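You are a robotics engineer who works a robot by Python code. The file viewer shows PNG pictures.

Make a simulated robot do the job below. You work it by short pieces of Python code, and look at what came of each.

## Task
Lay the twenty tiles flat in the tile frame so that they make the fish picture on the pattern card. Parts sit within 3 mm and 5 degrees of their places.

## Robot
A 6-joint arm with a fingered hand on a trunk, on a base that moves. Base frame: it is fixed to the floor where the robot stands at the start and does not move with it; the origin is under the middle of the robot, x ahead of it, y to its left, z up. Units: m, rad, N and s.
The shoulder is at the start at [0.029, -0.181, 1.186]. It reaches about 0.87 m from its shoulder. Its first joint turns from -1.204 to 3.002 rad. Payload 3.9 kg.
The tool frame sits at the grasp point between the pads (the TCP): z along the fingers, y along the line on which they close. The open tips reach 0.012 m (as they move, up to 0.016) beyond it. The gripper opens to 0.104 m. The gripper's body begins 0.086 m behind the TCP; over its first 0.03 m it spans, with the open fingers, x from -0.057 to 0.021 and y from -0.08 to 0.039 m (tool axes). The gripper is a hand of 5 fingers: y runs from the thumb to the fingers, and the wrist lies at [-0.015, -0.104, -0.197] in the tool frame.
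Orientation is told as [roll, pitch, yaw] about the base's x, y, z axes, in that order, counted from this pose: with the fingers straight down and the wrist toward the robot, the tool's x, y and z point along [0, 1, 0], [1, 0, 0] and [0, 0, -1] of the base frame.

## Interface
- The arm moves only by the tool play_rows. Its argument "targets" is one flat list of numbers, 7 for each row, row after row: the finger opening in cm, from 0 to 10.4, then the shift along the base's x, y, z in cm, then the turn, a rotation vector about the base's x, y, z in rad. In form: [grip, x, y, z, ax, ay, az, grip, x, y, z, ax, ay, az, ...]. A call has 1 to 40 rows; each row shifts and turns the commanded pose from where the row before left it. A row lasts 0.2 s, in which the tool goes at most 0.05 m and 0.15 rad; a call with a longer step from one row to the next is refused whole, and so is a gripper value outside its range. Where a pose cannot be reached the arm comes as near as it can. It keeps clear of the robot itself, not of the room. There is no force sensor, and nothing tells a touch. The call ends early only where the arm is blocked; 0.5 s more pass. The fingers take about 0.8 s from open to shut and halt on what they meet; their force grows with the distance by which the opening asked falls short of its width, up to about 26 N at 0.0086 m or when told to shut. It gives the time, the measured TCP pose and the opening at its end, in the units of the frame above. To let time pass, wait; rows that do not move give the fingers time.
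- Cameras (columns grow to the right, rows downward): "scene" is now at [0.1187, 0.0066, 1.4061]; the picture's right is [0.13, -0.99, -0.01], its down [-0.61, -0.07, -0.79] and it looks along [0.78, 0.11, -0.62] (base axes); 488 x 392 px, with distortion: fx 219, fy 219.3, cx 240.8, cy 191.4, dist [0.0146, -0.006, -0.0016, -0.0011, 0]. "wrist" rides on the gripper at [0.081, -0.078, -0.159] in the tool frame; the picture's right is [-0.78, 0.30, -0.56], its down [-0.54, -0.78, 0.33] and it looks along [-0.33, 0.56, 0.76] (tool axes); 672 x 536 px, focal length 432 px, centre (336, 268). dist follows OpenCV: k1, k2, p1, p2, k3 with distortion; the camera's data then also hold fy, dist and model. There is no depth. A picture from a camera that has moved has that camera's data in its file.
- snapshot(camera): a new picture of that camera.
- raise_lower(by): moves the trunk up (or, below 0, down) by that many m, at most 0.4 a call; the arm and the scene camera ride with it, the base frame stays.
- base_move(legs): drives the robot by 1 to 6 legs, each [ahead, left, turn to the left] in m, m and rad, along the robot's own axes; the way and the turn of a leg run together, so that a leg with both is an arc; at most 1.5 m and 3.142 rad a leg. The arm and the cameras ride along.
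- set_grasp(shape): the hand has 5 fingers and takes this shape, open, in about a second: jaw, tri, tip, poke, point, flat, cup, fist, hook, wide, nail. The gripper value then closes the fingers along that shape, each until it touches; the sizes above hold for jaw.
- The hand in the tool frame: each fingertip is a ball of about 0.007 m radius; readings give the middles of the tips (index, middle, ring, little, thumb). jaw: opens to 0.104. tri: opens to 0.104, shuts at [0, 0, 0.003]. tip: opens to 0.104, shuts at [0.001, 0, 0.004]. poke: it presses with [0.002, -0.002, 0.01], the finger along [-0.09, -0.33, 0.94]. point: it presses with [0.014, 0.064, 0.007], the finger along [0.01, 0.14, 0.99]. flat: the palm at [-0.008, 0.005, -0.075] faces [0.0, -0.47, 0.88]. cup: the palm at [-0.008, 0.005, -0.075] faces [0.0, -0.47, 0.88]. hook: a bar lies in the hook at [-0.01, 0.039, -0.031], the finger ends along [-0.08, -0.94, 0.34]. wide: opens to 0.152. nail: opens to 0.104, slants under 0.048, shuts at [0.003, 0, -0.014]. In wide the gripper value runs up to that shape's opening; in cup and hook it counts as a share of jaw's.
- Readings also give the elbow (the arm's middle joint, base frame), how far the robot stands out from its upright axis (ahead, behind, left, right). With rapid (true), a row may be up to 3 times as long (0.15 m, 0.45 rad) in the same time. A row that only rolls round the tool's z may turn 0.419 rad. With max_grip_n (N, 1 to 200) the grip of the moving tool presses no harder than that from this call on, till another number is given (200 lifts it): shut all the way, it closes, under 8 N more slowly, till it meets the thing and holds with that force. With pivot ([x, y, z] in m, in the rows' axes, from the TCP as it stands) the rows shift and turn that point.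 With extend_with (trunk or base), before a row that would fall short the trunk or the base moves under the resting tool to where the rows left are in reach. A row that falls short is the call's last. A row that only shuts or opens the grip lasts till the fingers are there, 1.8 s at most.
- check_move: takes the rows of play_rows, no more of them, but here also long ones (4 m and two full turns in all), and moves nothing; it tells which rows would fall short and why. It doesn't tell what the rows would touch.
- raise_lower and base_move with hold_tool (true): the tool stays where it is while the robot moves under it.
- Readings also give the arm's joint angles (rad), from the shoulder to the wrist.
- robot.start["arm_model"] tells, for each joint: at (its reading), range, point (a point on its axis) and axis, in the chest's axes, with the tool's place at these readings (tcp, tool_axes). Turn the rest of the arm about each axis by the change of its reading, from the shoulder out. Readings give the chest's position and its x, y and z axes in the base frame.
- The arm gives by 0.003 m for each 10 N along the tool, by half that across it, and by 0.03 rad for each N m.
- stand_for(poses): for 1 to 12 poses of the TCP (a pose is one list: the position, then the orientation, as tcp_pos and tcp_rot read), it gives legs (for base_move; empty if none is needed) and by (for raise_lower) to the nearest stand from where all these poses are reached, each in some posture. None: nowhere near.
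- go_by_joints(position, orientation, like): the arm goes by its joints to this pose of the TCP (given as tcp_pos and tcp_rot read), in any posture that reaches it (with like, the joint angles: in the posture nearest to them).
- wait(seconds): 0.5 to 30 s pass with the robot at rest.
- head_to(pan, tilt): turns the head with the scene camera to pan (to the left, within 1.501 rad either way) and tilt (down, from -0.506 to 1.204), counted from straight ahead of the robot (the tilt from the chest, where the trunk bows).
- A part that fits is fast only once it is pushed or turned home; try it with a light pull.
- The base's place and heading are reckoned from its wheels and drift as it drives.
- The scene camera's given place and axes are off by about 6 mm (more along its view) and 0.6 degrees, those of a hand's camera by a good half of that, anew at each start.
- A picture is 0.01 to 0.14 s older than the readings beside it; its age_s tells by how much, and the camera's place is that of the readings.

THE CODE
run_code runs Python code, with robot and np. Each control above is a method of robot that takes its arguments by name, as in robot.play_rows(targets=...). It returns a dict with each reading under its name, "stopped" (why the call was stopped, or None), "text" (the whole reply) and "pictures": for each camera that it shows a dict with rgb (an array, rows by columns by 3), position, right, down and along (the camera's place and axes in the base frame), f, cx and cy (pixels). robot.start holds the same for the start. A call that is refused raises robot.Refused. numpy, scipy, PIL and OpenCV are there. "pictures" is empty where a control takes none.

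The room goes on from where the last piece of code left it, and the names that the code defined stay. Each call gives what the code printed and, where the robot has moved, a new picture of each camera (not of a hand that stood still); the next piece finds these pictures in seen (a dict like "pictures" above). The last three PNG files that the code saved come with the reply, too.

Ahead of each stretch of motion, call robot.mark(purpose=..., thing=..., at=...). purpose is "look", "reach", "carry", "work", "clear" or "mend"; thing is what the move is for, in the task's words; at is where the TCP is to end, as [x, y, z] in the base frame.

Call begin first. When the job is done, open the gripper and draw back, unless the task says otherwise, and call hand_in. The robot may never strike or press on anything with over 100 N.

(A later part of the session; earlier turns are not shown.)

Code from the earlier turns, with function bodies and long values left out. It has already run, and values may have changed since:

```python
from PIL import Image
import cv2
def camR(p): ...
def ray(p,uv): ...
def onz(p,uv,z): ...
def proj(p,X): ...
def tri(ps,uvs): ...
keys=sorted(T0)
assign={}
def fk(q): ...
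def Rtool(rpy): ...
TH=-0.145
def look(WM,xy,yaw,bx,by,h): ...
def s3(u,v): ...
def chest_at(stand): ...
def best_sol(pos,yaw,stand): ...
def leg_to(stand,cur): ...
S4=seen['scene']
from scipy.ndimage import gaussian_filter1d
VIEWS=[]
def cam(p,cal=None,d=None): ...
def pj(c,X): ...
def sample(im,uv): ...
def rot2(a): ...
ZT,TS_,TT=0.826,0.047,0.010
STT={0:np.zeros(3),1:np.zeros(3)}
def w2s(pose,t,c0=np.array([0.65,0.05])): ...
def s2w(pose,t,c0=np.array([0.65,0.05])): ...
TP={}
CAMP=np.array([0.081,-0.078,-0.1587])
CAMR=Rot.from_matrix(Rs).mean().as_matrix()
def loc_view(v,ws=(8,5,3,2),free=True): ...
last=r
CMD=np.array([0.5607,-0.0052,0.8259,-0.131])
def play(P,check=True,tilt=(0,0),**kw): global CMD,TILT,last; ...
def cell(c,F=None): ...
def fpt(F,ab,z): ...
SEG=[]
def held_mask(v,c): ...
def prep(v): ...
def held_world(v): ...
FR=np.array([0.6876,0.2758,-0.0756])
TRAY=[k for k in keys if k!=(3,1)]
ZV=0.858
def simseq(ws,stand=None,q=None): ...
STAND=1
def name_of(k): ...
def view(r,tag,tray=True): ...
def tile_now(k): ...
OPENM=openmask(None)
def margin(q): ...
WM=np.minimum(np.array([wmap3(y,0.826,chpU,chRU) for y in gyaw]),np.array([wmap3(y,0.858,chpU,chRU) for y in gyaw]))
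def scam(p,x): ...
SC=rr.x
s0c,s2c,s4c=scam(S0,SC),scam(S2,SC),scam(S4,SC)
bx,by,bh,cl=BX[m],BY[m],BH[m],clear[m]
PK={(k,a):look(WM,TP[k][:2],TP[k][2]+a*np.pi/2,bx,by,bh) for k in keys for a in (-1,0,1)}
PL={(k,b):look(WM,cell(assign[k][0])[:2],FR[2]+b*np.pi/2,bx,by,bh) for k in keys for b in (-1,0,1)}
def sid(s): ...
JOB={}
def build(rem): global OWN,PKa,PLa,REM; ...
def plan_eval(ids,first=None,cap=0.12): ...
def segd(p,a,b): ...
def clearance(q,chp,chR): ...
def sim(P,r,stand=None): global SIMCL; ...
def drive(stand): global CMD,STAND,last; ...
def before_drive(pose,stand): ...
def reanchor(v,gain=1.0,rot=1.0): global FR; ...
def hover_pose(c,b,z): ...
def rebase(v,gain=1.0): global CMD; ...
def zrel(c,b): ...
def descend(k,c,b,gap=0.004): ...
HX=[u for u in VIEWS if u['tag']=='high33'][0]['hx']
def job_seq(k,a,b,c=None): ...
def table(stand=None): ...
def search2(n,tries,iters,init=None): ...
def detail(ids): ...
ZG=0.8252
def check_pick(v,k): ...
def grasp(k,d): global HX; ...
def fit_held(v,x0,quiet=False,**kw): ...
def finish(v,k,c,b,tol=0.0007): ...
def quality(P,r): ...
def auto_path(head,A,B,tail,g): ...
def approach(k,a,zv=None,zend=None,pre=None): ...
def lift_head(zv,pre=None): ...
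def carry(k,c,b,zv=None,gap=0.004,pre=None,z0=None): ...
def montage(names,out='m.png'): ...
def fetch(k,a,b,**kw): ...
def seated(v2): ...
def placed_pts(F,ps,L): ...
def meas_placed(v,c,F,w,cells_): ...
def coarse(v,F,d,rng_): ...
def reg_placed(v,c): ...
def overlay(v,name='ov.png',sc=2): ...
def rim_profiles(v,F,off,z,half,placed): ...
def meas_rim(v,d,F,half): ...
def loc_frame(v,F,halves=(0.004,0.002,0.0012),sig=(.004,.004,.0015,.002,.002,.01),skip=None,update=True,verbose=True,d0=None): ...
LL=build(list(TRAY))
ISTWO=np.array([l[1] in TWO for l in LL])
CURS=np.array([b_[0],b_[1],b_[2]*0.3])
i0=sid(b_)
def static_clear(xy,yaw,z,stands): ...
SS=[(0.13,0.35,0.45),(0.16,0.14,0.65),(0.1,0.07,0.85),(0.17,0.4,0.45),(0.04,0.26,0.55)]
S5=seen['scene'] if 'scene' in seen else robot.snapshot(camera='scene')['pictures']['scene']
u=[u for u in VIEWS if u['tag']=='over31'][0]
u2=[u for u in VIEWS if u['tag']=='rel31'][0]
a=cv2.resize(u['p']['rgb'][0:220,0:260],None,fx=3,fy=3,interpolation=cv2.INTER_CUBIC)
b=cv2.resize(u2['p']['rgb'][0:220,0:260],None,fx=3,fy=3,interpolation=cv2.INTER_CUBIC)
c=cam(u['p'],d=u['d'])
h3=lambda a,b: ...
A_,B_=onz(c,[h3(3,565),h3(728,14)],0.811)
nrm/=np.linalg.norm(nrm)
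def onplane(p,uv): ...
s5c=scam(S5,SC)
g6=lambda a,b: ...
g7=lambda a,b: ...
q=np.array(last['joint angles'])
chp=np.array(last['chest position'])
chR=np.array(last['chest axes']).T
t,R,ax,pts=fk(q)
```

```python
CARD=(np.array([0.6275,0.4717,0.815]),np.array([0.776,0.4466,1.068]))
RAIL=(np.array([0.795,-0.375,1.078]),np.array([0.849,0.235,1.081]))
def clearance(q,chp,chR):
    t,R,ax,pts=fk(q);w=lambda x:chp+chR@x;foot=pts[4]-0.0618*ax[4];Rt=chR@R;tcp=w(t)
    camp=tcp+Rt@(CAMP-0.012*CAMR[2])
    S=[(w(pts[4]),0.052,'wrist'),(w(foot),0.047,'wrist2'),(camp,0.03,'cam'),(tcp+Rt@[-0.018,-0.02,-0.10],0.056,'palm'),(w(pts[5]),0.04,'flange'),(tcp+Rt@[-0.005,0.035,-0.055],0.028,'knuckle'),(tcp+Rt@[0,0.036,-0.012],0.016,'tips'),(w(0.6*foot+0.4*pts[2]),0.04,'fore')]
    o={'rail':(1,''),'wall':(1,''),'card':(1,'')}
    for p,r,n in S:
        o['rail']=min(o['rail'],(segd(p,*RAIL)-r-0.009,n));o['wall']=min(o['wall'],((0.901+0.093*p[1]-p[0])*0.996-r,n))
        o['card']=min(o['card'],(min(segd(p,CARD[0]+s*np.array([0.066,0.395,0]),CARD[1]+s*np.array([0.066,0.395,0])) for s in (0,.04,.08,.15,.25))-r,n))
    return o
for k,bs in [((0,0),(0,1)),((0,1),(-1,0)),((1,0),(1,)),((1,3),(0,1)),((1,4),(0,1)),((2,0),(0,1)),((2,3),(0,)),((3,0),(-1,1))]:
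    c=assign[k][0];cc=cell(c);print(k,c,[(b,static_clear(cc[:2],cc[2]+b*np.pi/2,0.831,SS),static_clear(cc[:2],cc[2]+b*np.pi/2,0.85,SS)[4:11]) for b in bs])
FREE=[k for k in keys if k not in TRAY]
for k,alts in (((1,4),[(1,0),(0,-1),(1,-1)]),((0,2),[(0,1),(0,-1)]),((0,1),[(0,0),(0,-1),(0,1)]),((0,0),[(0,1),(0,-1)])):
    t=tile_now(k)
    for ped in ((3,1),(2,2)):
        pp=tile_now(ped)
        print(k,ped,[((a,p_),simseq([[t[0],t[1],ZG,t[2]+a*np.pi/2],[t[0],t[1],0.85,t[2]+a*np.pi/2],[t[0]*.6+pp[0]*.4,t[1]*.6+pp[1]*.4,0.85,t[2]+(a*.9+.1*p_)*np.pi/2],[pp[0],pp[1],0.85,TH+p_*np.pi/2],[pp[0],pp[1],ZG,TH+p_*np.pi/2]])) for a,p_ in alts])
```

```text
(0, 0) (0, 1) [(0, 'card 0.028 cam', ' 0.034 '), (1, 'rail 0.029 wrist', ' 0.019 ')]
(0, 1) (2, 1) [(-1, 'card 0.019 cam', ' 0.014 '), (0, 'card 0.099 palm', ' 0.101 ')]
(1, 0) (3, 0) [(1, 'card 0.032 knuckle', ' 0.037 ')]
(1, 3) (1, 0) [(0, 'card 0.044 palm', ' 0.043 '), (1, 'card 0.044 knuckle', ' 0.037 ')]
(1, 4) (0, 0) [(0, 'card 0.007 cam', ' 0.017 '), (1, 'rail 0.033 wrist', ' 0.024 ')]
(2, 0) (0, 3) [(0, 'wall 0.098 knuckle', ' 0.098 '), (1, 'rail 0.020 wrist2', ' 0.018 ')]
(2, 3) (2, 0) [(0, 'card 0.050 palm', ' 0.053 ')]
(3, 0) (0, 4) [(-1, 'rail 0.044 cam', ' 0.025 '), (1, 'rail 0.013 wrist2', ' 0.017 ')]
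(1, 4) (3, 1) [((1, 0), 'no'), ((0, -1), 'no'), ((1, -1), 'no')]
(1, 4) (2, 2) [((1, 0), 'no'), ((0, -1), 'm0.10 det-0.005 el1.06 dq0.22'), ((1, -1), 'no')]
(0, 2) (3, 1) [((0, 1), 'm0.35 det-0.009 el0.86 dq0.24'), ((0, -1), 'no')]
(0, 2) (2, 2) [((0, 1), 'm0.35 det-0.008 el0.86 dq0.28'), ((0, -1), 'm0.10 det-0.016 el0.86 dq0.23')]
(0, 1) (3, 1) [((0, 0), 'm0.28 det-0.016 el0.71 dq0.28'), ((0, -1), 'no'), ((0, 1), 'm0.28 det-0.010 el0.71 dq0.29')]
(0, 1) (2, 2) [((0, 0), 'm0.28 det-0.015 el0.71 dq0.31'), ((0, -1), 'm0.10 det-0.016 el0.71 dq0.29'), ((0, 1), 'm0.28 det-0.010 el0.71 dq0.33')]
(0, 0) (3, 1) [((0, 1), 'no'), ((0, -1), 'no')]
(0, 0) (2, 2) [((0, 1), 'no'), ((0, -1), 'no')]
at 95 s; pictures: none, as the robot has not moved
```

```python
PEDS=[(3,1),(2,2),(2,4),(3,4),(2,3)]
PP={(pd,a):look(WM,TP[pd][:2],TH+a*np.pi/2,bx,by,bh) for pd in PEDS for a in (-1,0,1)}
JOB[3,0]=[(1,-1)];JOB[2,0]=[(-1,0)];JOB[2,3]=[(1,0)];JOB[2,1]=[(1,0)];JOB[3,2]=[(1,0)];JOB[1,0]=[(-1,1)]
STG={(0,0):([0],[0,1]),(0,2):([0],[-1,0,1]),(1,4):([0,1],[1])}
def stage_alts(k):
    As,Bs=STG[k];return [(a,pd,p_,a2,b) for a in As for pd in PEDS for p_ in (-1,0,1) for a2 in (-1,0,1) for b in Bs if (p_-a+b-a2)%4==assign[k][1]]
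def setup():
    global LL,ISTWO,SALT,SL1,SL2,CURS,i0
    LL=build([k for k in TRAY if k not in STG]);ISTWO=np.zeros(len(LL),bool);SALT={k:stage_alts(k) for k in STG if k in TRAY}
    SL1={k:np.array([np.minimum(PK[k,a],PP[pd,p_]) for a,pd,p_,a2,b in v]).T.copy() for k,v in SALT.items()}
    SL2={k:np.array([np.minimum(PP[pd,a2],PL[k,b]) for a,pd,p_,a2,b in v]).T.copy() for k,v in SALT.items()}
    b_=last['robot x, y, heading'];b_=s2w(np.array(b_),STT[STAND]);CURS=np.array([b_[0],b_[1],b_[2]*0.3]);i0=sid(b_)
_pe=plan_eval if 'plan_eval0' not in globals() else plan_eval0
plan_eval0=_pe
def plan_eval(ids,first=None,cap=0.12):
    v,s,car=plan_eval0(ids,first,cap);s2=np.array([np.minimum(np.maximum.accumulate(SL1[k][ids],0),SL2[k][ids]).max() for k in SALT]+[1.])
    return v-min(s.min(),cap)+min(s.min(),s2.min(),cap)+0.12*np.minimum(s2,cap).sum(),np.r_[s,s2[:-1]],car
def detail(ids):
    for k in REM: print(k,assign[k][0],[[(o,float(min(PK[k,o[0]][i],PL[k,o[1]][i]).round(2))) for o in JOB[k] if min(PK[k,o[0]][i],PL[k,o[1]][i])>0.03] for i in ids])
    for k in SALT:
        L=[(round(float(min(SL1[k][ids[i],n],SL2[k][ids[j],n])),2),i,j,al) for n,al in enumerate(SALT[k]) for i in range(len(ids)) for j in range(i,len(ids))]
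        print(k,sorted(L,reverse=True)[:7])
setup()
i1=search2(1,6,2000);i2=search2(2,14,4000,[(0.04,0.26,0.55),(0.13,0.34,0.5)]);detail(i2)
```

```text
1 0.142 [-0.04 -0.01 -0.01  0.03] [[0.02, 0.05, 0.8], [0.12, 0.34, 0.5]] {(2, 3): (0, (1, 0))}
1 0.142 [-0.04 -0.01 -0.01  0.03] [[0.02, 0.05, 0.8], [0.12, 0.34, 0.5]] {(2, 3): (0, (1, 0))}
1 0.142 [-0.04 -0.01 -0.01  0.03] [[0.02, 0.05, 0.8], [0.12, 0.34, 0.5]] {(2, 3): (0, (1, 0))}
1 0.142 [-0.04 -0.01 -0.01  0.03] [[0.02, 0.05, 0.8], [0.12, 0.34, 0.5]] {(2, 3): (0, (1, 0))}
2 0.321 [0.07 0.09 0.1  0.11] [[0.02, 0.05, 0.8], [0.08, 0.25, 0.5], [0.11, 0.26, 0.7]] {(3, 0): (1, (1, -1))}
2 0.308 [0.07 0.07 0.07 0.1 ] [[0.02, 0.05, 0.8], [0.05, 0.22, 0.6], [0.13, 0.35, 0.5]] {(2, 3): (0, (1, 0)), (3, 0): (1, (1, -1))}
2 0.308 [0.07 0.07 0.07 0.1 ] [[0.02, 0.05, 0.8], [0.05, 0.22, 0.6], [0.13, 0.35, 0.5]] {(2, 3): (0, (1, 0)), (3, 0): (1, (1, -1))}
2 0.306 [0.06 0.08 0.11 0.12] [[0.02, 0.05, 0.8], [0.04, 0.21, 0.6], [0.15, 0.41, 0.4]] {(2, 3): (0, (1, 0)), (1, 3): (1, (0, 0))}
(0, 1) (2, 1) [[], [], [((0, -1), 0.11)]]
(1, 0) (3, 0) [[], [], [((-1, 1), 0.19)]]
(1, 1) (2, 2) [[], [((-1, 0), 0.07), ((0, 1), 0.47)], [((-1, 0), 0.19), ((0, 1), 0.07)]]
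(1, 2) (1, 2) [[], [((-1, 0), 0.08), ((0, 1), 0.19)], [((-1, 0), 0.35)]]
(1, 3) (1, 0) [[], [((0, 0), 0.1)], []]
(2, 0) (0, 3) [[], [((-1, 0), 0.16)], []]
(2, 1) (0, 2) [[], [((1, 0), 0.3)], [((1, 0), 0.07)]]
(2, 3) (2, 0) [[], [], [((1, 0), 0.09)]]
(3, 0) (0, 4) [[], [], []]
(3, 2) (1, 1) [[], [((1, 0), 0.11)], []]
(3, 3) (2, 3) [[], [((1, 0), 0.17)], []]
(0, 0) [(0.22, 1, 2, (0, (2, 2), 1, -1, 0)), (0.16, 1, 1, (0, (2, 2), 1, -1, 0)), (0.16, 1, 1, (0, (2, 2), -1, 1, 0)), (0.14, 1, 2, (0, (2, 2), 0, -1, 1)), (0.06, 1, 2, (0, (2, 3), -1, 1, 0)), (0.03, 1, 1, (0, (3, 4), 1, -1, 0)), (0.03, 1, 1, (0, (3, 4), -1, 1, 0))]
(0, 2) [(0.23, 0, 2, (0, (2, 2), 0, -1, 1)), (0.22, 0, 2, (0, (2, 2), 1, -1, 0)), (0.22, 0, 1, (0, (2, 2), 1, -1, 0)), (0.22, 0, 1, (0, (2, 2), 0, -1, 1)), (0.18, 0, 1, (0, (3, 1), 1, 0, 1)), (0.16, 0, 1, (0, (2, 4), 1, -1, 0)), (0.16, 0, 1, (0, (2, 3), 1, -1, 0))]
(1, 4) [(0.07, 1, 2, (0, (2, 2), 1, -1, 1)), (0.06, 1, 2, (0, (2, 3), -1, 1, 1)), (0.02, 1, 2, (0, (3, 1), 1, -1, 1)), (0.02, 1, 2, (0, (2, 2), -1, 1, 1)), (0.02, 0, 2, (0, (3, 1), 1, -1, 1)), (0.02, 0, 2, (0, (2, 2), 1, -1, 1)), (-0.04, 0, 2, (0, (2, 3), 1, -1, 1))]
at 95 s; pictures: none, as the robot has not moved
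```

```python
sv_=(dict(PK),dict(JOB),dict(STG),list(PEDS))
for a in (-1,0,1): PK[(0,2),a]=PP[(3,1),a];PK[(1,4),a]=PP[(2,2),a]
JOB[0,2]=[(0,1),(-1,0)];JOB[1,4]=[(1,1)];STG={(0,0):([0],[0,1])}
PEDS=[(3,1),(2,2),(2,1),(3,2),(2,0),(1,1),(1,2)]
PP={(pd,a):look(WM,TP[pd][:2],TH+a*np.pi/2,bx,by,bh) for pd in PEDS for a in (-1,0,1)}
setup()
i2=search2(2,16,4000,[(0.05,0.22,0.6),(0.13,0.34,0.5)]);detail(i2)
for pd in ((2,2),(2,3),(2,4),(3,4),(1,3)):
    t=tile_now((1,4));pp=tile_now(pd);print(pd,simseq([[t[0],t[1],ZG,t[2]],[t[0],t[1],0.85,t[2]],[pp[0],pp[1],0.85,TH-np.pi/2],[pp[0],pp[1],ZG,TH-np.pi/2]]))
```

```text
2 0.335 [0.1  0.12 0.12 0.12] [[0.02, 0.05, 0.8], [0.04, 0.26, 0.55], [0.12, 0.32, 0.6]] {(2, 3): (0, (1, 0)), (3, 0): (1, (1, -1))}
2 0.335 [0.1  0.12 0.12 0.12] [[0.02, 0.05, 0.8], [0.04, 0.26, 0.55], [0.12, 0.32, 0.6]] {(2, 3): (0, (1, 0)), (3, 0): (1, (1, -1))}
2 0.335 [0.1  0.12 0.12 0.12] [[0.02, 0.05, 0.8], [0.04, 0.26, 0.55], [0.12, 0.32, 0.6]] {(2, 3): (0, (1, 0)), (3, 0): (1, (1, -1))}
2 0.335 [0.1  0.12 0.12 0.12] [[0.02, 0.05, 0.8], [0.04, 0.26, 0.55], [0.12, 0.32, 0.6]] {(2, 3): (0, (1, 0)), (3, 0): (1, (1, -1))}
(0, 1) (2, 1) [[], [], [((0, -1), 0.1)]]
(0, 2) (1, 4) [[], [((-1, 0), 0.06)], [((-1, 0), 0.12)]]
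(1, 0) (3, 0) [[], [], [((-1, 1), 0.26)]]
(1, 1) (2, 2) [[], [((0, 1), 0.37)], [((-1, 0), 0.16), ((0, 1), 0.11)]]
(1, 2) (1, 2) [[], [], [((-1, 0), 0.38)]]
(1, 3) (1, 0) [[], [((0, 0), 0.12)], []]
(1, 4) (0, 0) [[], [], [((1, 1), 0.13)]]
(2, 0) (0, 3) [[], [((-1, 0), 0.24)], [((-1, 0), 0.06)]]
(2, 1) (0, 2) [[], [((1, 0), 0.15)], [((1, 0), 0.21)]]
(2, 3) (2, 0) [[], [], []]
(3, 0) (0, 4) [[], [], []]
(3, 2) (1, 1) [[], [((1, 0), 0.2)], []]
(3, 3) (2, 3) [[], [((1, 0), 0.21)], []]
(0, 0) [(0.17, 2, 2, (0, (2, 1), 1, -1, 0)), (0.17, 2, 2, (0, (2, 1), -1, 1, 0)), (0.14, 2, 2, (0, (2, 2), 1, -1, 0)), (0.14, 2, 2, (0, (2, 2), -1, 1, 0)), (0.14, 2, 2, (0, (2, 0), 1, 0, 1)), (0.11, 2, 2, (0, (1, 1), 0, -1, 1)), (0.06, 2, 2, (0, (2, 0), 1, -1, 0))]
(2, 2) m0.10 det-0.005 el1.06 dq0.22
(2, 3) m0.14 det-0.005 el1.21 dq0.22
(2, 4) m0.29 det-0.005 el1.29 dq0.22
(3, 4) m0.24 det-0.005 el1.31 dq0.29
(1, 3) m0.15 det-0.005 el0.45 dq0.23
at 95 s; pictures: none, as the robot has not moved
```

```python
PK,JOB,STG,PEDS=sv_
PEDXY={k:TP[k].copy() for k in keys}
ZG=0.8262
def to_ped(k,ped,p_,zv=None,z0=None,pre=None):
    zv=ZV if zv is None else zv;pp=w2s(PEDXY[ped],STT[STAND]);y=TH+STT[STAND][2]+p_*np.pi/2+HX[5]
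    o=(Rtool([0,0,y])@np.r_[HX[:2],0])[:2];g=np.r_[pp[:2]-o,ZT+0.0028+HX[2],y];head,A=lift_head(zv if z0 is None else z0,pre)
    P=auto_path(head,A,np.r_[g[:2],zv,y],[[*g,0,0.22]],0)
    robot.mark(purpose='carry',thing=name_of(k)+' (to a free pedestal for a second grip)',at=[float(a) for a in g[:3]])
    r=play(P);v=view(r,'ped%d%d'%ped);x=fit_held(v,HX,ws=(2,2,1.5),name='held.png')
    d,dt,n,e=loc_view(v,ws=(6,4,2,2));v['d']=d;top,R=held_world(v);v['dd']=np.r_[pp[:2]-top[:2],ZT+0.0003-top[2],0]
    print('tray fit',(d*1000).round(1),n,round(e,2),'to pedestal mm',(v['dd']*1000).round(1));return v
def put(v,k,turn):
    robot.mark(purpose='clear',thing=name_of(k),at=[float(a) for a in (CMD+v['dd'])[:3]])
    g=CMD+v['dd'];r=play(np.array([[*g,w] for w in (0,0.042,0.046,0.050,0.056)]),check=False)
    v2=view(r,'put%d%d'%k);prep(v2);d,dt,n,e=loc_view(v2,ws=(6,4,2,2));v2['d']=d;v2['m']=OPENM
    fit_held(v2,HX,ws=(3,2,1.5),sig=(.004,.004,.002,.03,.03,.06),name='put.png');top,R=held_world(v2)
    yaw=(np.arctan2(R[1,0],R[0,0])-TH+np.pi/4)%(np.pi/2)-np.pi/4+TH;cp=cam(v2['p'],d=d)['position'];tz=cp+(top-cp)*(ZT-cp[2])/(top[2]-cp[2])
    TP[k]=s2w(np.r_[tz[:2],yaw],STT[STAND]);TRAY.append(k);assign[k]=(assign[k][0],(assign[k][1]-turn)%4)
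    print('now at',TP[k],'top z',top[2].round(4),'tilt',np.degrees(R[:2,2]).round(1),assign[k]);return v2
v=approach((0,2),0);d=check_pick(v,(0,2));assert np.abs(d[:3]).max()<0.005
grasp((0,2),d);v=to_ped((0,2),(3,1),1);montage(['pick.png','shut.png','held.png'])
```

```text
path (0, 1, 0) quality 0.17 ik err 0.0000, margin 0.17, det -0.0131, max dq 0.12 | rail 0.069(palm) wall 0.036(knuckle) card 0.111(knuckle)
stopped None t 99.0 n 17 pos [ 0.7913 -0.1152  0.827 ] err mm [-0.   1.8  0.3] rot err [-0.001 -0.003  0.002] w 0.0615 tips [[9.0, 37.2, 3.9], [-9.3, 38.5, 4.0], [0.2, -38.2, 2.6]]
tray fit d [ 0.5 -1.1 -1.4  1.4  4.4  0.5] 156 0.21
held mm [-0.96  0.83  2.36] deg [ 0.07 -0.11  0.59] n 198 inl 191 med 0.19
pick error mm [ 0.6 -1.1  0. ] yaw -0.01 (tray: z 1.8) tilt [-0.001  0.002] true-cmd [-0.2  1.  -1.5]
stopped None t 100.3 n 2 pos [ 0.7927 -0.1164  0.826 ] err mm [ 0.8  1.7 -0.7] rot err [-0.003 -0.002 -0.001] w 0.0449 tips [[9.4, 29.0, 4.3], [-7.8, 29.2, 3.9], [-0.1, -30.2, 2.7]]
held mm [-0.9  -0.06  2.76] deg [ 0.37  0.96 -0.57] n 158 inl 145 med 0.14
path (0, 1, 0) quality 0.14 ik err 0.0000, margin 0.31, det -0.0088, max dq 0.16 | rail 0.068(palm) wall 0.035(knuckle) card 0.417(knuckle)
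stopped None t 105.2 n 19 pos [ 0.5589 -0.0021  0.8296] err mm [-0.7  1.2  0.6] rot err [ 0.001  0.002 -0.003] w 0.0424 tips [[8.7, 28.7, 3.9], [-8.4, 28.5, 4.0], [-0.1, -30.2, 2.7]]
held mm [-0.98 -0.63  2.85] deg [0.31 1.22 0.23] n 157 inl 140 med 0.25
tray fit [ 0.9 -0.3 -1.4  4.1 -3.2  0.4] 81 0.13 to pedestal mm [-0.7 -1.  -2.2  0. ]
at 105 s; pictures: scene, wrist, m.png
```

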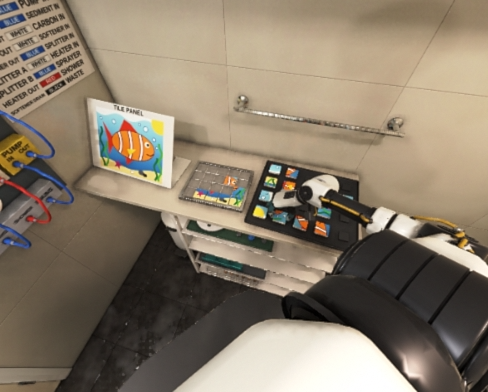

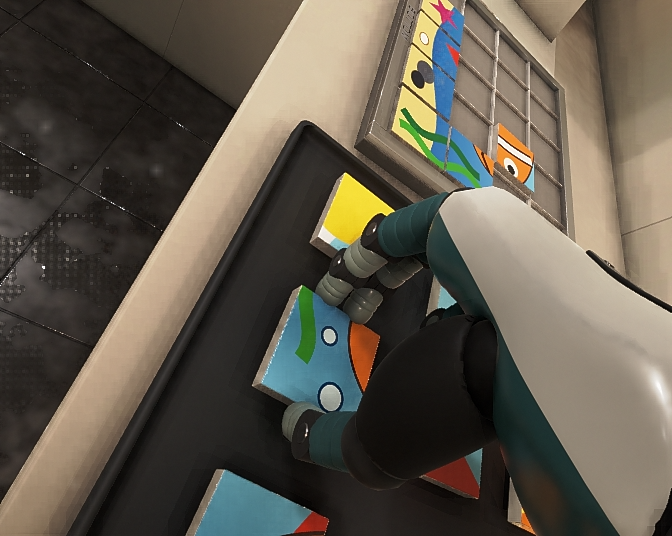

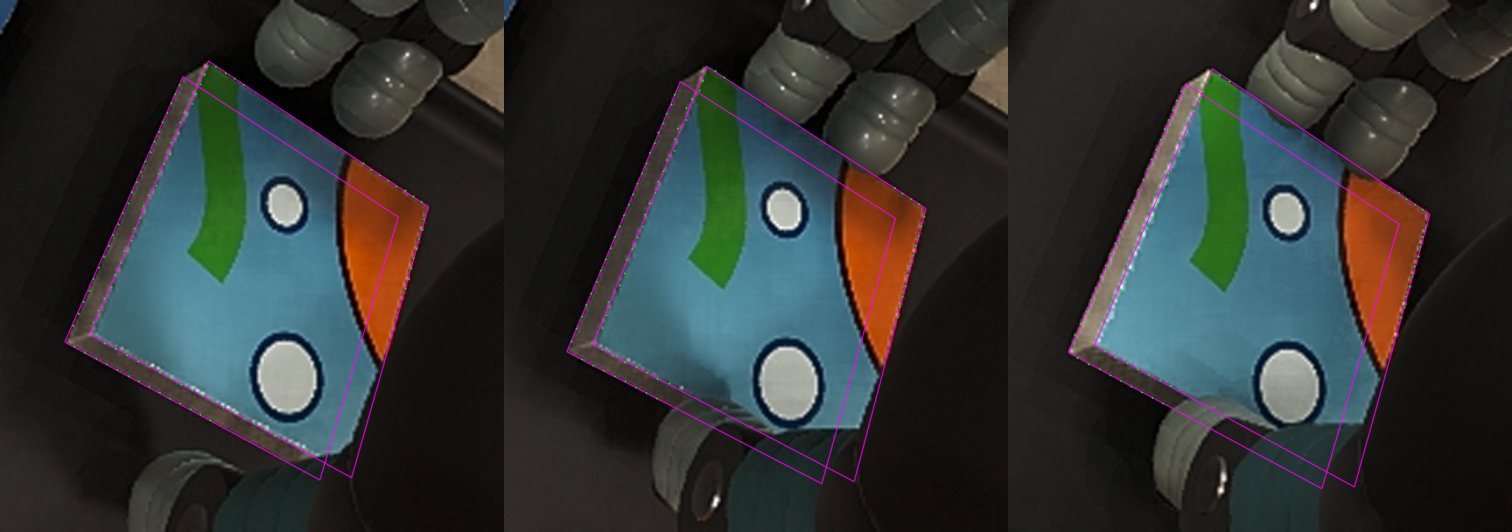

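```python
v2=put(v,(0,2),1)
v=approach((1,4),0,zv=0.852);d=check_pick(v,(1,4));montage(['put.png','pick.png'])
```

```text
stopped None t 107.1 n 5 pos [ 0.5594 -0.0037  0.8273] err mm [0.6 0.7 0.6] rot err [ 0.001  0.002 -0.005] w 0.0559 tips [[8.5, 34.7, 4.1], [-9.1, 34.9, 4.3], [-0.6, -35.6, 2.9]]
held mm [-0.89 -0.82  2.72] deg [ 0.42 -0.38  0.06] n 210 inl 204 med 0.13
now at [ 0.5611 -0.0055 -0.1592] top z 0.8234 tilt [-0.4  0.4] ((1, 4), 1)
path (0, 0.7, 0.04) quality 0.06 ik err 0.0000, margin 0.47, det -0.0054, max dq 0.24 | rail 0.123(palm) wall 0.125(knuckle) card 0.418(knuckle)
stopped None t 111.7 n 18 pos [ 0.6887 -0.2599  0.8266] err mm [ 0.7  1.  -0.1] rot err [0.001 0.003 0.003] w 0.0618 tips [[9.3, 37.8, 4.7], [-8.2, 37.1, 3.5], [0.0, -37.7, 3.1]]
tray fit d [-1.7  0.2 -1.2 -0.4 -6.4  3.4] 169 0.19
held mm [-1.48  0.01  2.77] deg [ 0.16 -0.1   0.3 ] n 193 inl 193 med 0.13
pick error mm [-0.1 -1.5 -0.4] yaw -0.005 (tray: z 2.4) tilt [ 0.001 -0.003] true-cmd [ 0.3  1.4 -0.9]
at 112 s; pictures: scene, wrist, m.png
```

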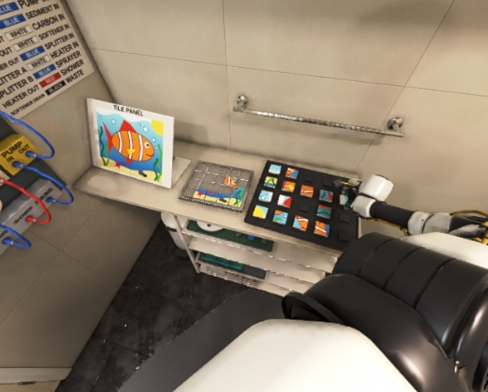

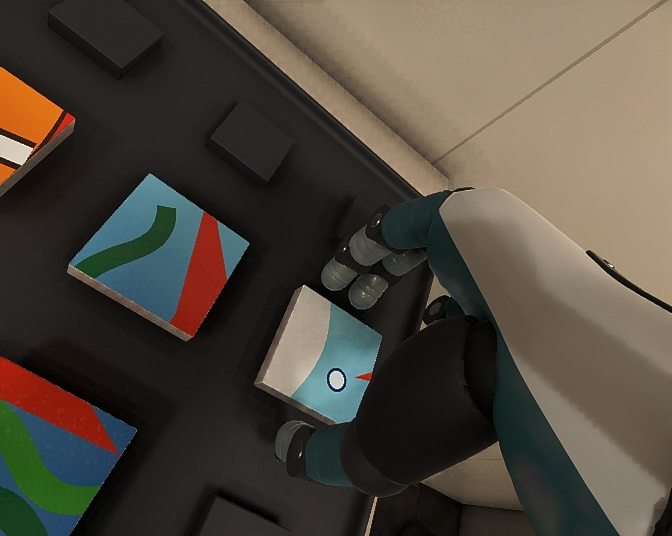

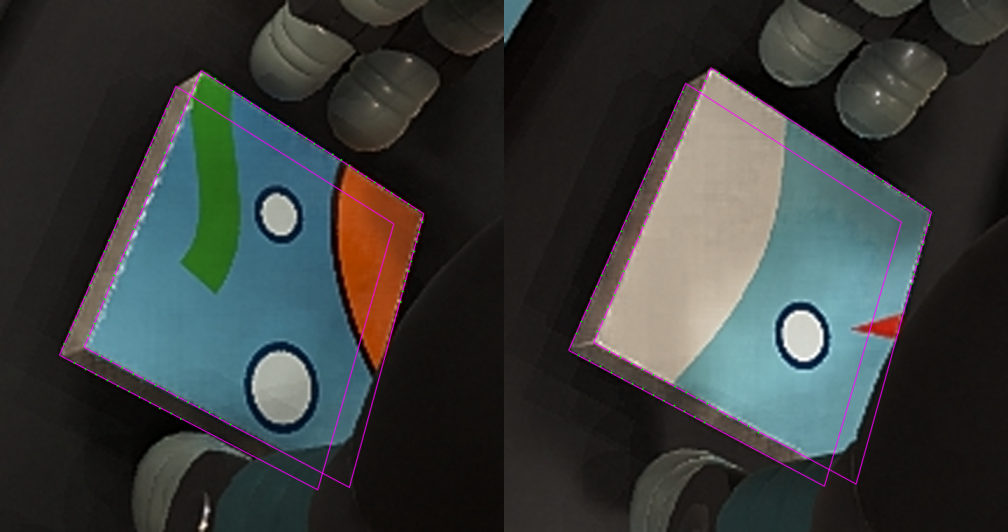

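```python
grasp((1,4),d);v=to_ped((1,4),(2,2),-1,zv=0.852)
assert np.abs(v['dd'][:3]).max()<0.005
v2=put(v,(1,4),-1);montage(['shut.png','held.png','put.png'])
```

```text
stopped None t 113.4 n 2 pos [ 0.6893 -0.262   0.8268] err mm [1.4 0.4 0.4] rot err [0.001 0.004 0.001] w 0.0438 tips [[9.5, 28.4, 4.1], [-8.9, 27.6, 3.8], [0.6, -29.7, 3.1]]
held mm [-0.31 -0.46  2.47] deg [0.23 0.11 0.16] n 160 inl 160 med 0.1
path (0, 1, 0.04) quality 0.06 ik err 0.0000, margin 0.09, det -0.0054, max dq 0.18 | rail 0.070(cam) wall 0.120(knuckle) card 0.373(wrist2)
stopped None t 118.1 n 18 pos [ 0.6314 -0.0931  0.8292] err mm [1.3 0.9 0.6] rot err [-0.005 -0.001  0.   ] w 0.0421 tips [[9.5, 28.4, 4.1], [-8.9, 27.6, 3.8], [0.1, -30.2, 3.8]]
held mm [-0.82 -0.74  2.8 ] deg [-0.01  1.18 -0.6 ] n 157 inl 155 med 0.15
tray fit [-1.1  2.4 -1.7 -3.5  2.2  2.5] 247 0.18 to pedestal mm [ 0.5 -2.9 -1.5  0. ]
stopped None t 120.0 n 5 pos [ 0.6319 -0.0963  0.8267] err mm [ 1.3  0.6 -0.4] rot err [-0.004 -0.002  0.001] w 0.0564 tips [[9.4, 35.1, 4.4], [-9.0, 35.8, 5.0], [-0.1, -36.6, 3.0]]
held mm [-0.96 -0.61  2.85] deg [ 1.08  0.39 -0.58] n 208 inl 208 med 0.13
now at [ 0.63   -0.0954 -0.1297] top z 0.8232 tilt [-0.2 -0.8] ((0, 0), 0)
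at 120 s; pictures: scene, wrist, m.png
```

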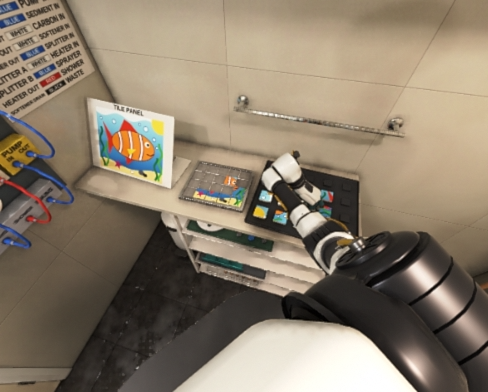

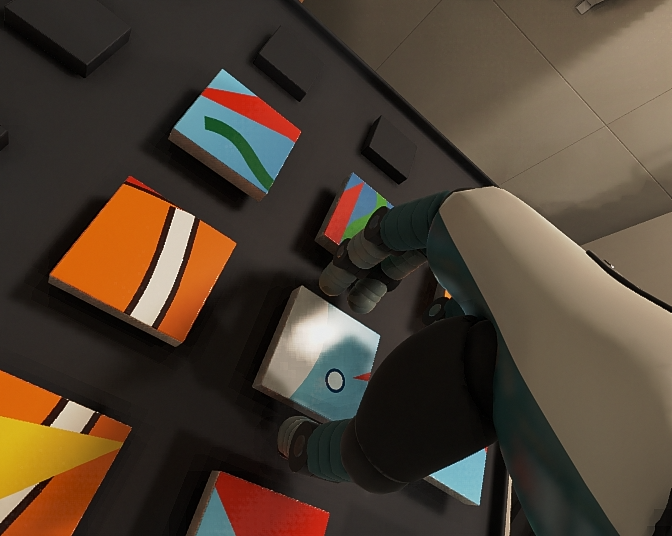

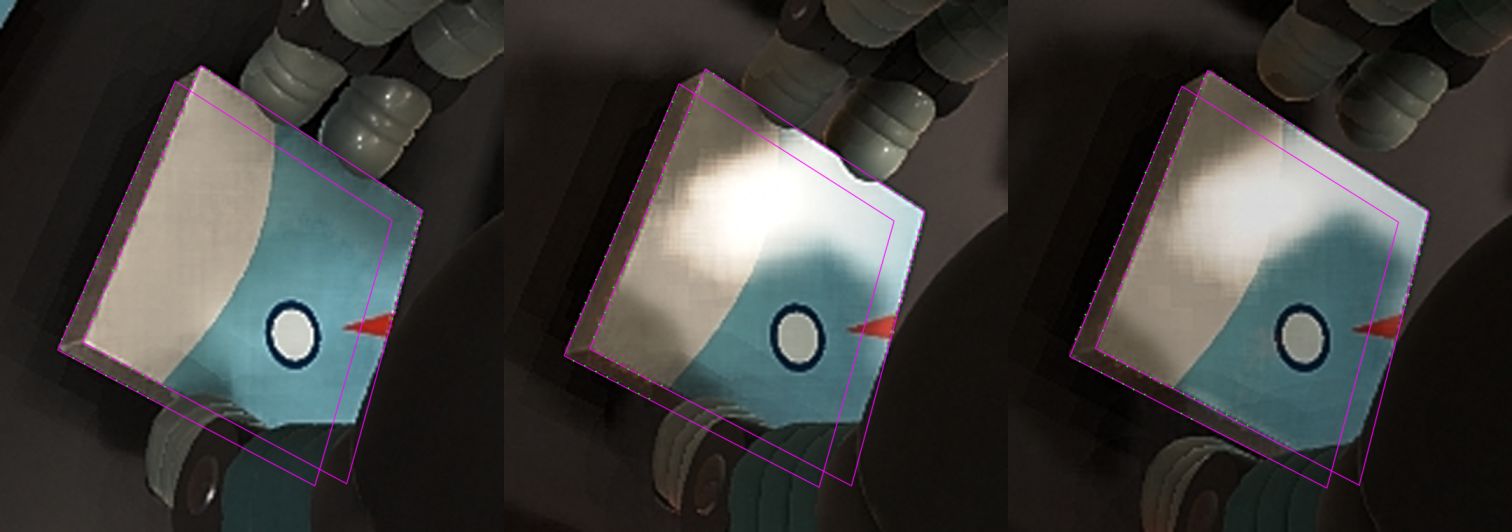

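```python
def drive_check(stand):
    b0=np.array(last['robot x, y, heading']);s=w2s(np.array(stand,float),STT[STAND]);leg=leg_to(s,b0);q=np.array(last['joint angles']);o={}
    for f in np.linspace(0,1,9):
        th=leg[2]*f;A=np.array([[np.sin(th),-(1-np.cos(th))],[1-np.cos(th),np.sin(th)]])/th if abs(th)>1e-6 else np.eye(2)
        b=np.r_[b0[:2]+rot2(b0[2])@A@(np.array(leg[:2])*f),b0[2]+th];chp,chR=chest_at(b)
        for k,c in clearance(q,chp,chR).items(): o[k]=min(o.get(k,(1,'')),c)
    print('leg',np.round(leg,3),{k:(round(c[0],3),c[1]) for k,c in o.items()});return min(c[0] for c in o.values())
def carry_drive(k,b,stand,zv=None,back=(0,0)):
    global HX
    zv=ZV if zv is None else zv;c=assign[k][0];hp=hover_pose(c,b,zv);hp2=hp.copy();hp2[:2]+=back;pre=before_drive(hp2,stand)
    head,A=lift_head(zv);P=auto_path(head,A,pre,[],0)
    robot.mark(purpose='carry',thing=name_of(k),at=[float(hp[0]),float(hp[1]),0.83])
    play(P)
    if drive_check(stand)<0.015: raise RuntimeError('drive too near')
    r=drive(stand);v=view(r,'high%d%d'%c,tray=False);HX=fit_held(v,HX,ws=(2,2,1.5),name='held.png')
    loc_frame(v,FR,halves=(0.010,0.005,0.002,0.0012),sig=(.01,.01,.0015,.002,.002,.02),update=False);overlay(v);return v
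SM=(0.04,0.26,0.55)
cc=cell((2,0));print(simseq([[cc[0],cc[1],0.83,cc[2]],[cc[0],cc[1],ZV,cc[2]]],SM))
v=approach((2,3),1);d=check_pick(v,(2,3));assert np.abs(d[:3]).max()<0.005
grasp((2,3),d);v=carry_drive((2,3),0,SM);montage(['pick.png','shut.png','held.png'])
```

```text
m0.12 det-0.034 el0.97 dq0.12
path (0, 0.45, 0.04) quality 0.03 ik err 0.0000, margin 0.09, det -0.0043, max dq 0.44 | rail 0.077(cam) wall 0.141(cam) card 0.376(wrist2)
stopped None t 126.7 n 31 pos [ 0.6176 -0.1712  0.8259] err mm [-1.   0.3 -0.8] rot err [-0.001 -0.003 -0.002] w 0.0627 tips [[8.8, 38.1, 4.1], [-8.7, 37.1, 3.5], [-0.8, -39.1, 2.8]]
tray fit d [ 1.3 -0.1 -0.9  2.2 -1.2  0.7] 661 0.14
held mm [ 0.26 -0.44  2.14] deg [0.39 0.12 0.01] n 201 inl 184 med 0.26
pick error mm [-0.3 -0.4  0.3] yaw -0.0 (tray: z 1.8) tilt [-0.002 -0.005] true-cmd [ 0.5  0.6 -1.5]
stopped None t 128.1 n 1 pos [ 0.6177 -0.1717  0.8259] err mm [-0.9 -0.3 -0.8] rot err [-0.001 -0.002 -0.002] w 0.0431 tips [[9.5, 26.4, 4.3], [-9.3, 27.0, 3.8], [0.1, -30.8, 3.2]]
held mm [ 0.15 -1.78  1.53] deg [0.89 0.45 0.78] n 153 inl 143 med 0.27
path (0.3, 1, 0) quality 0.12 ik err 0.0000, margin 0.12, det -0.0086, max dq 0.27 | rail 0.129(wrist) wall 0.193(palm) card 0.119(knuckle)
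stopped None t 132.1 n 17 pos [0.6015 0.3236 0.858 ] err mm [ 0.8  2.2 -0. ] rot err [-0.     0.     0.001] w 0.0408 tips [[9.5, 26.4, 4.3], [-9.3, 27.0, 3.8], [0.2, -31.3, 2.3]]
leg [ 0.148  0.149 -0.246] {'rail': (np.float64(0.202), 'palm'), 'wall': (np.float64(0.204), 'knuckle'), 'card': (np.float64(0.058), 'palm')}
base [0.0361 0.2593 0.552 ] stopped None t 134.5 read-cmd [ 0.8 -0.   0.6] [ 0.002 -0.004 -0.   ] w 0.0408 [0.653, 0.299, 0.284, 0.294]
held mm [ 0.06 -2.09  2.53] deg [0.99 1.2  0.26] n 166 inl 165 med 0.13
coarse [ 2.5  2.5 -0. ] 59.7 16
frame fit d [ 1.5  1.2 -0.8 -0.3 -0.5  3. ] ribs 2/0.06 rim 9/0.10 tile pts 29/0.26 sd mm [0.14 0.12 0.32]
at 134 s; pictures: scene, wrist, ov.png, m.png
```

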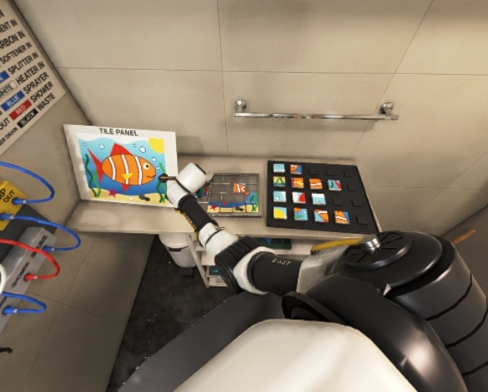

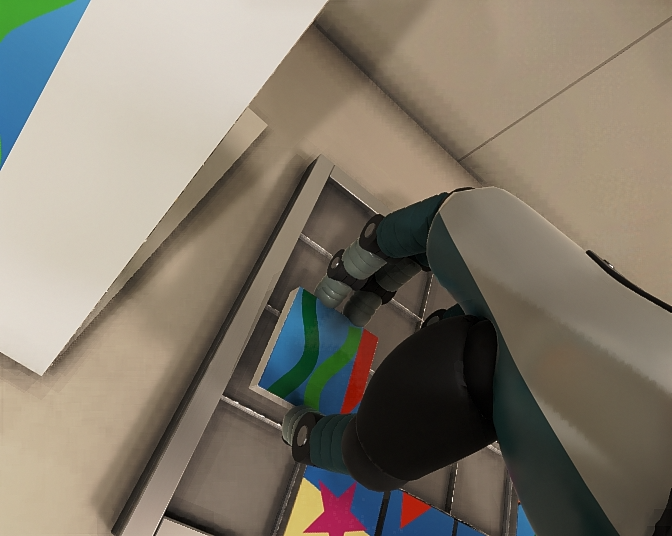

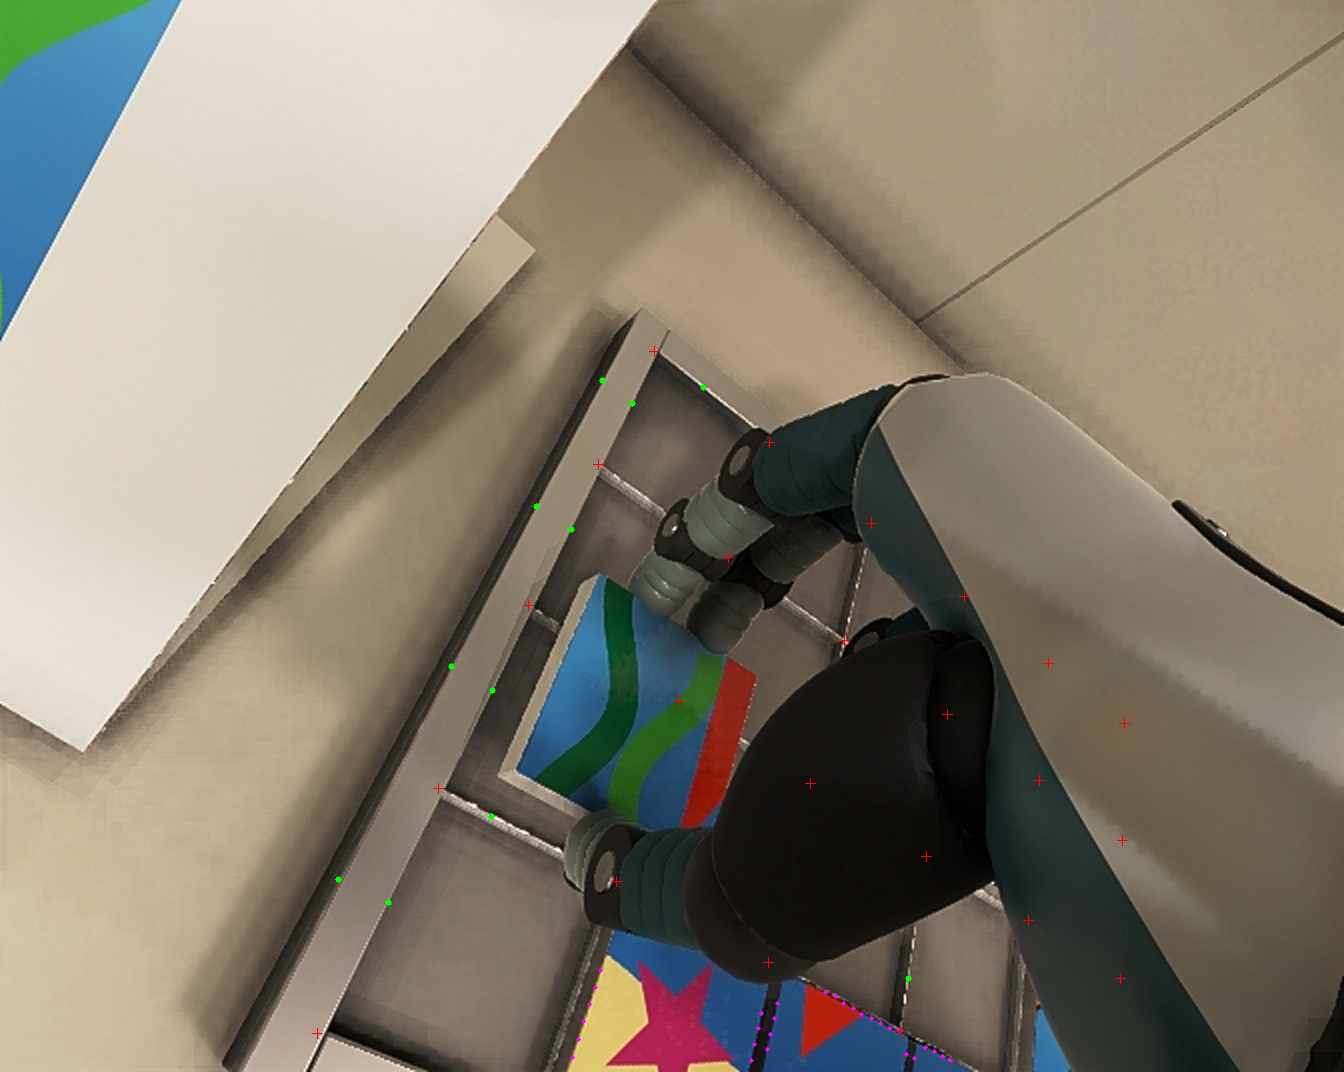

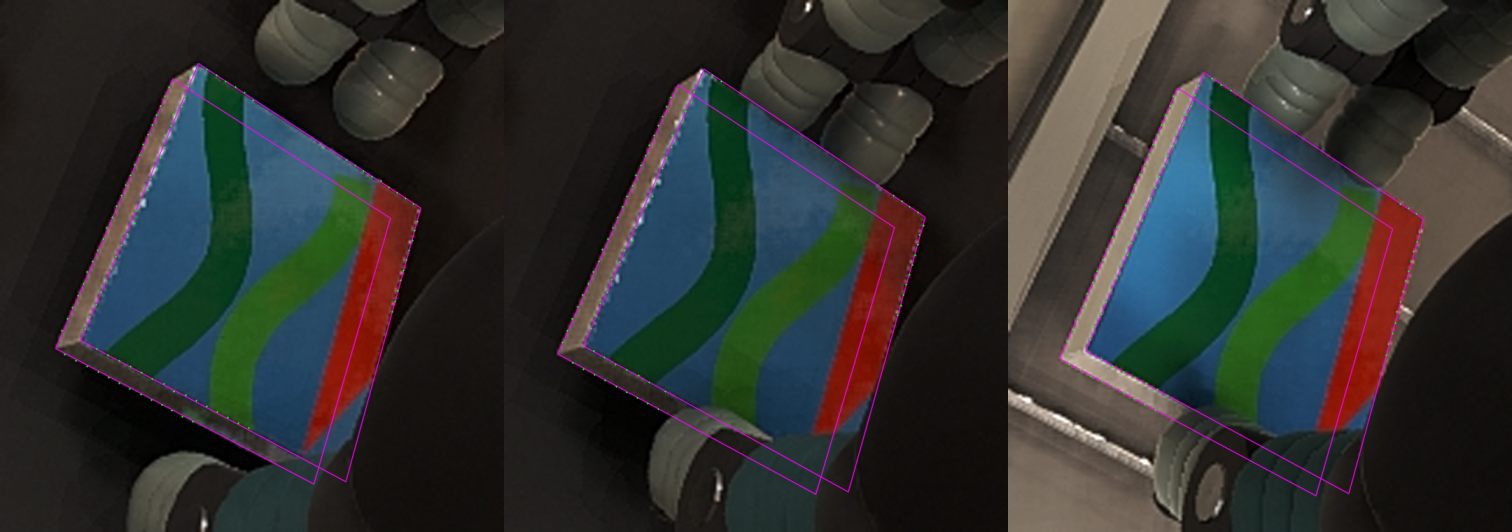

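```python
def meas_ribs(v,c,F,zr,pitch,half,placed=()):
    prep(v);m=held_mask(v,c);out=[];t=np.arange(-half-0.001,half+0.001,0.0001)
    cf=rot2(-F[2])@(c['position'][:2]-F[:2])
    for ax,pos,s0,s1,nb in SEG:
        sg=np.sign(pos*pitch-cf[ax])
        if nb[0] in placed or nb[1] in placed: continue
        s=np.linspace(s0,s1,40)*pitch;T,S=np.meshgrid(pos*pitch+t,s,indexing='ij');X=fpt(F,np.stack([T,S] if ax==0 else [S,T],-1),zr)
        if ((X-c['position'])@c['R'][2]).min()<0.05: continue
        uv=pj(c,X);good=(uv.min((0,2))>2)&(uv[...,0].max(0)<669)&(uv[...,1].max(0)<533)&~sample(m,uv).any(0)
        if good.sum()<14: continue
        I=cv2.remap(c['rgb'],uv[...,0].astype(np.float32),uv[...,1].astype(np.float32),cv2.INTER_CUBIC).astype(float).mean(2)[:,good].mean(1)
        I=gaussian_filter1d(I,1.5);k=10+I[10:-10].argmax()
        far=I[k:k+10].min() if sg>0 else I[k-10:k+1].min()
        if k in(10,len(I)-11) or I[k]-far<15: continue
        tt=t[k]+0.0001*0.5*(I[k-1]-I[k+1])/(I[k-1]-2*I[k]+I[k+1])
        sm=s[good].mean();ab=np.array([pos*pitch+tt,sm] if ax==0 else [sm,pos*pitch+tt]);e=pj(c,fpt(F,ab,zr))
        tg=pj(c,fpt(F,ab+(np.array([0,.001]) if ax==0 else np.array([.001,0])),zr))-e;n=np.array([tg[1],-tg[0]]);n/=np.linalg.norm(n)
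        out.append([*([pos,sm/pitch] if ax==0 else [sm/pitch,pos]),*e,*n,ax])
    return np.array(out).reshape(-1,7)
loc_frame(v,FR,d0=v['d'],update=False);reanchor(v,0.8,0.3);loc_frame(v,FR,d0=np.zeros(6),update=False);rebase(v)
v=descend((2,3),(2,0),0);overlay(v)
```

```text
frame fit d [ 1.5  1.2 -0.8 -0.4 -0.5  3. ] ribs 3/0.06 rim 9/0.09 tile pts 29/0.27 sd mm [0.13 0.12 0.27]
scene offset [-0.0018 -0.0001 -0.0007]
frame fit d [ 0.1  0.2 -0.8 -0.4 -0.5  2.3] ribs 3/0.06 rim 9/0.10 tile pts 29/0.27 sd mm [0.14 0.12 0.27]
stopped None t 135.5 n 4 pos [0.6713 0.3787 0.837 ] err mm [ 0.9 -0.2  1.6] rot err [-0.002 -0.002 -0.001] w 0.0408 tips [[9.5, 26.4, 4.3], [-9.3, 27.0, 3.8], [0.2, -31.3, 2.3]]
held mm [ 0.02 -2.12  2.48] deg [1.03 0.97 0.35] n 165 inl 161 med 0.11
coarse [-0.6  0.2 -0. ] 58.9 18
frame fit d [-0.5 -1.1 -1.3  0.6 -0.7  0.8] ribs 4/0.07 rim 9/0.13 tile pts 26/0.16 sd mm [0.12 0.15 0.24]
correction mm [-0.5   1.08 -7.56] yaw 0.0021 true-cmd [ 0.6 -1.1  0.3]
at 136 s; pictures: scene, wrist, held.png, ov.png
```

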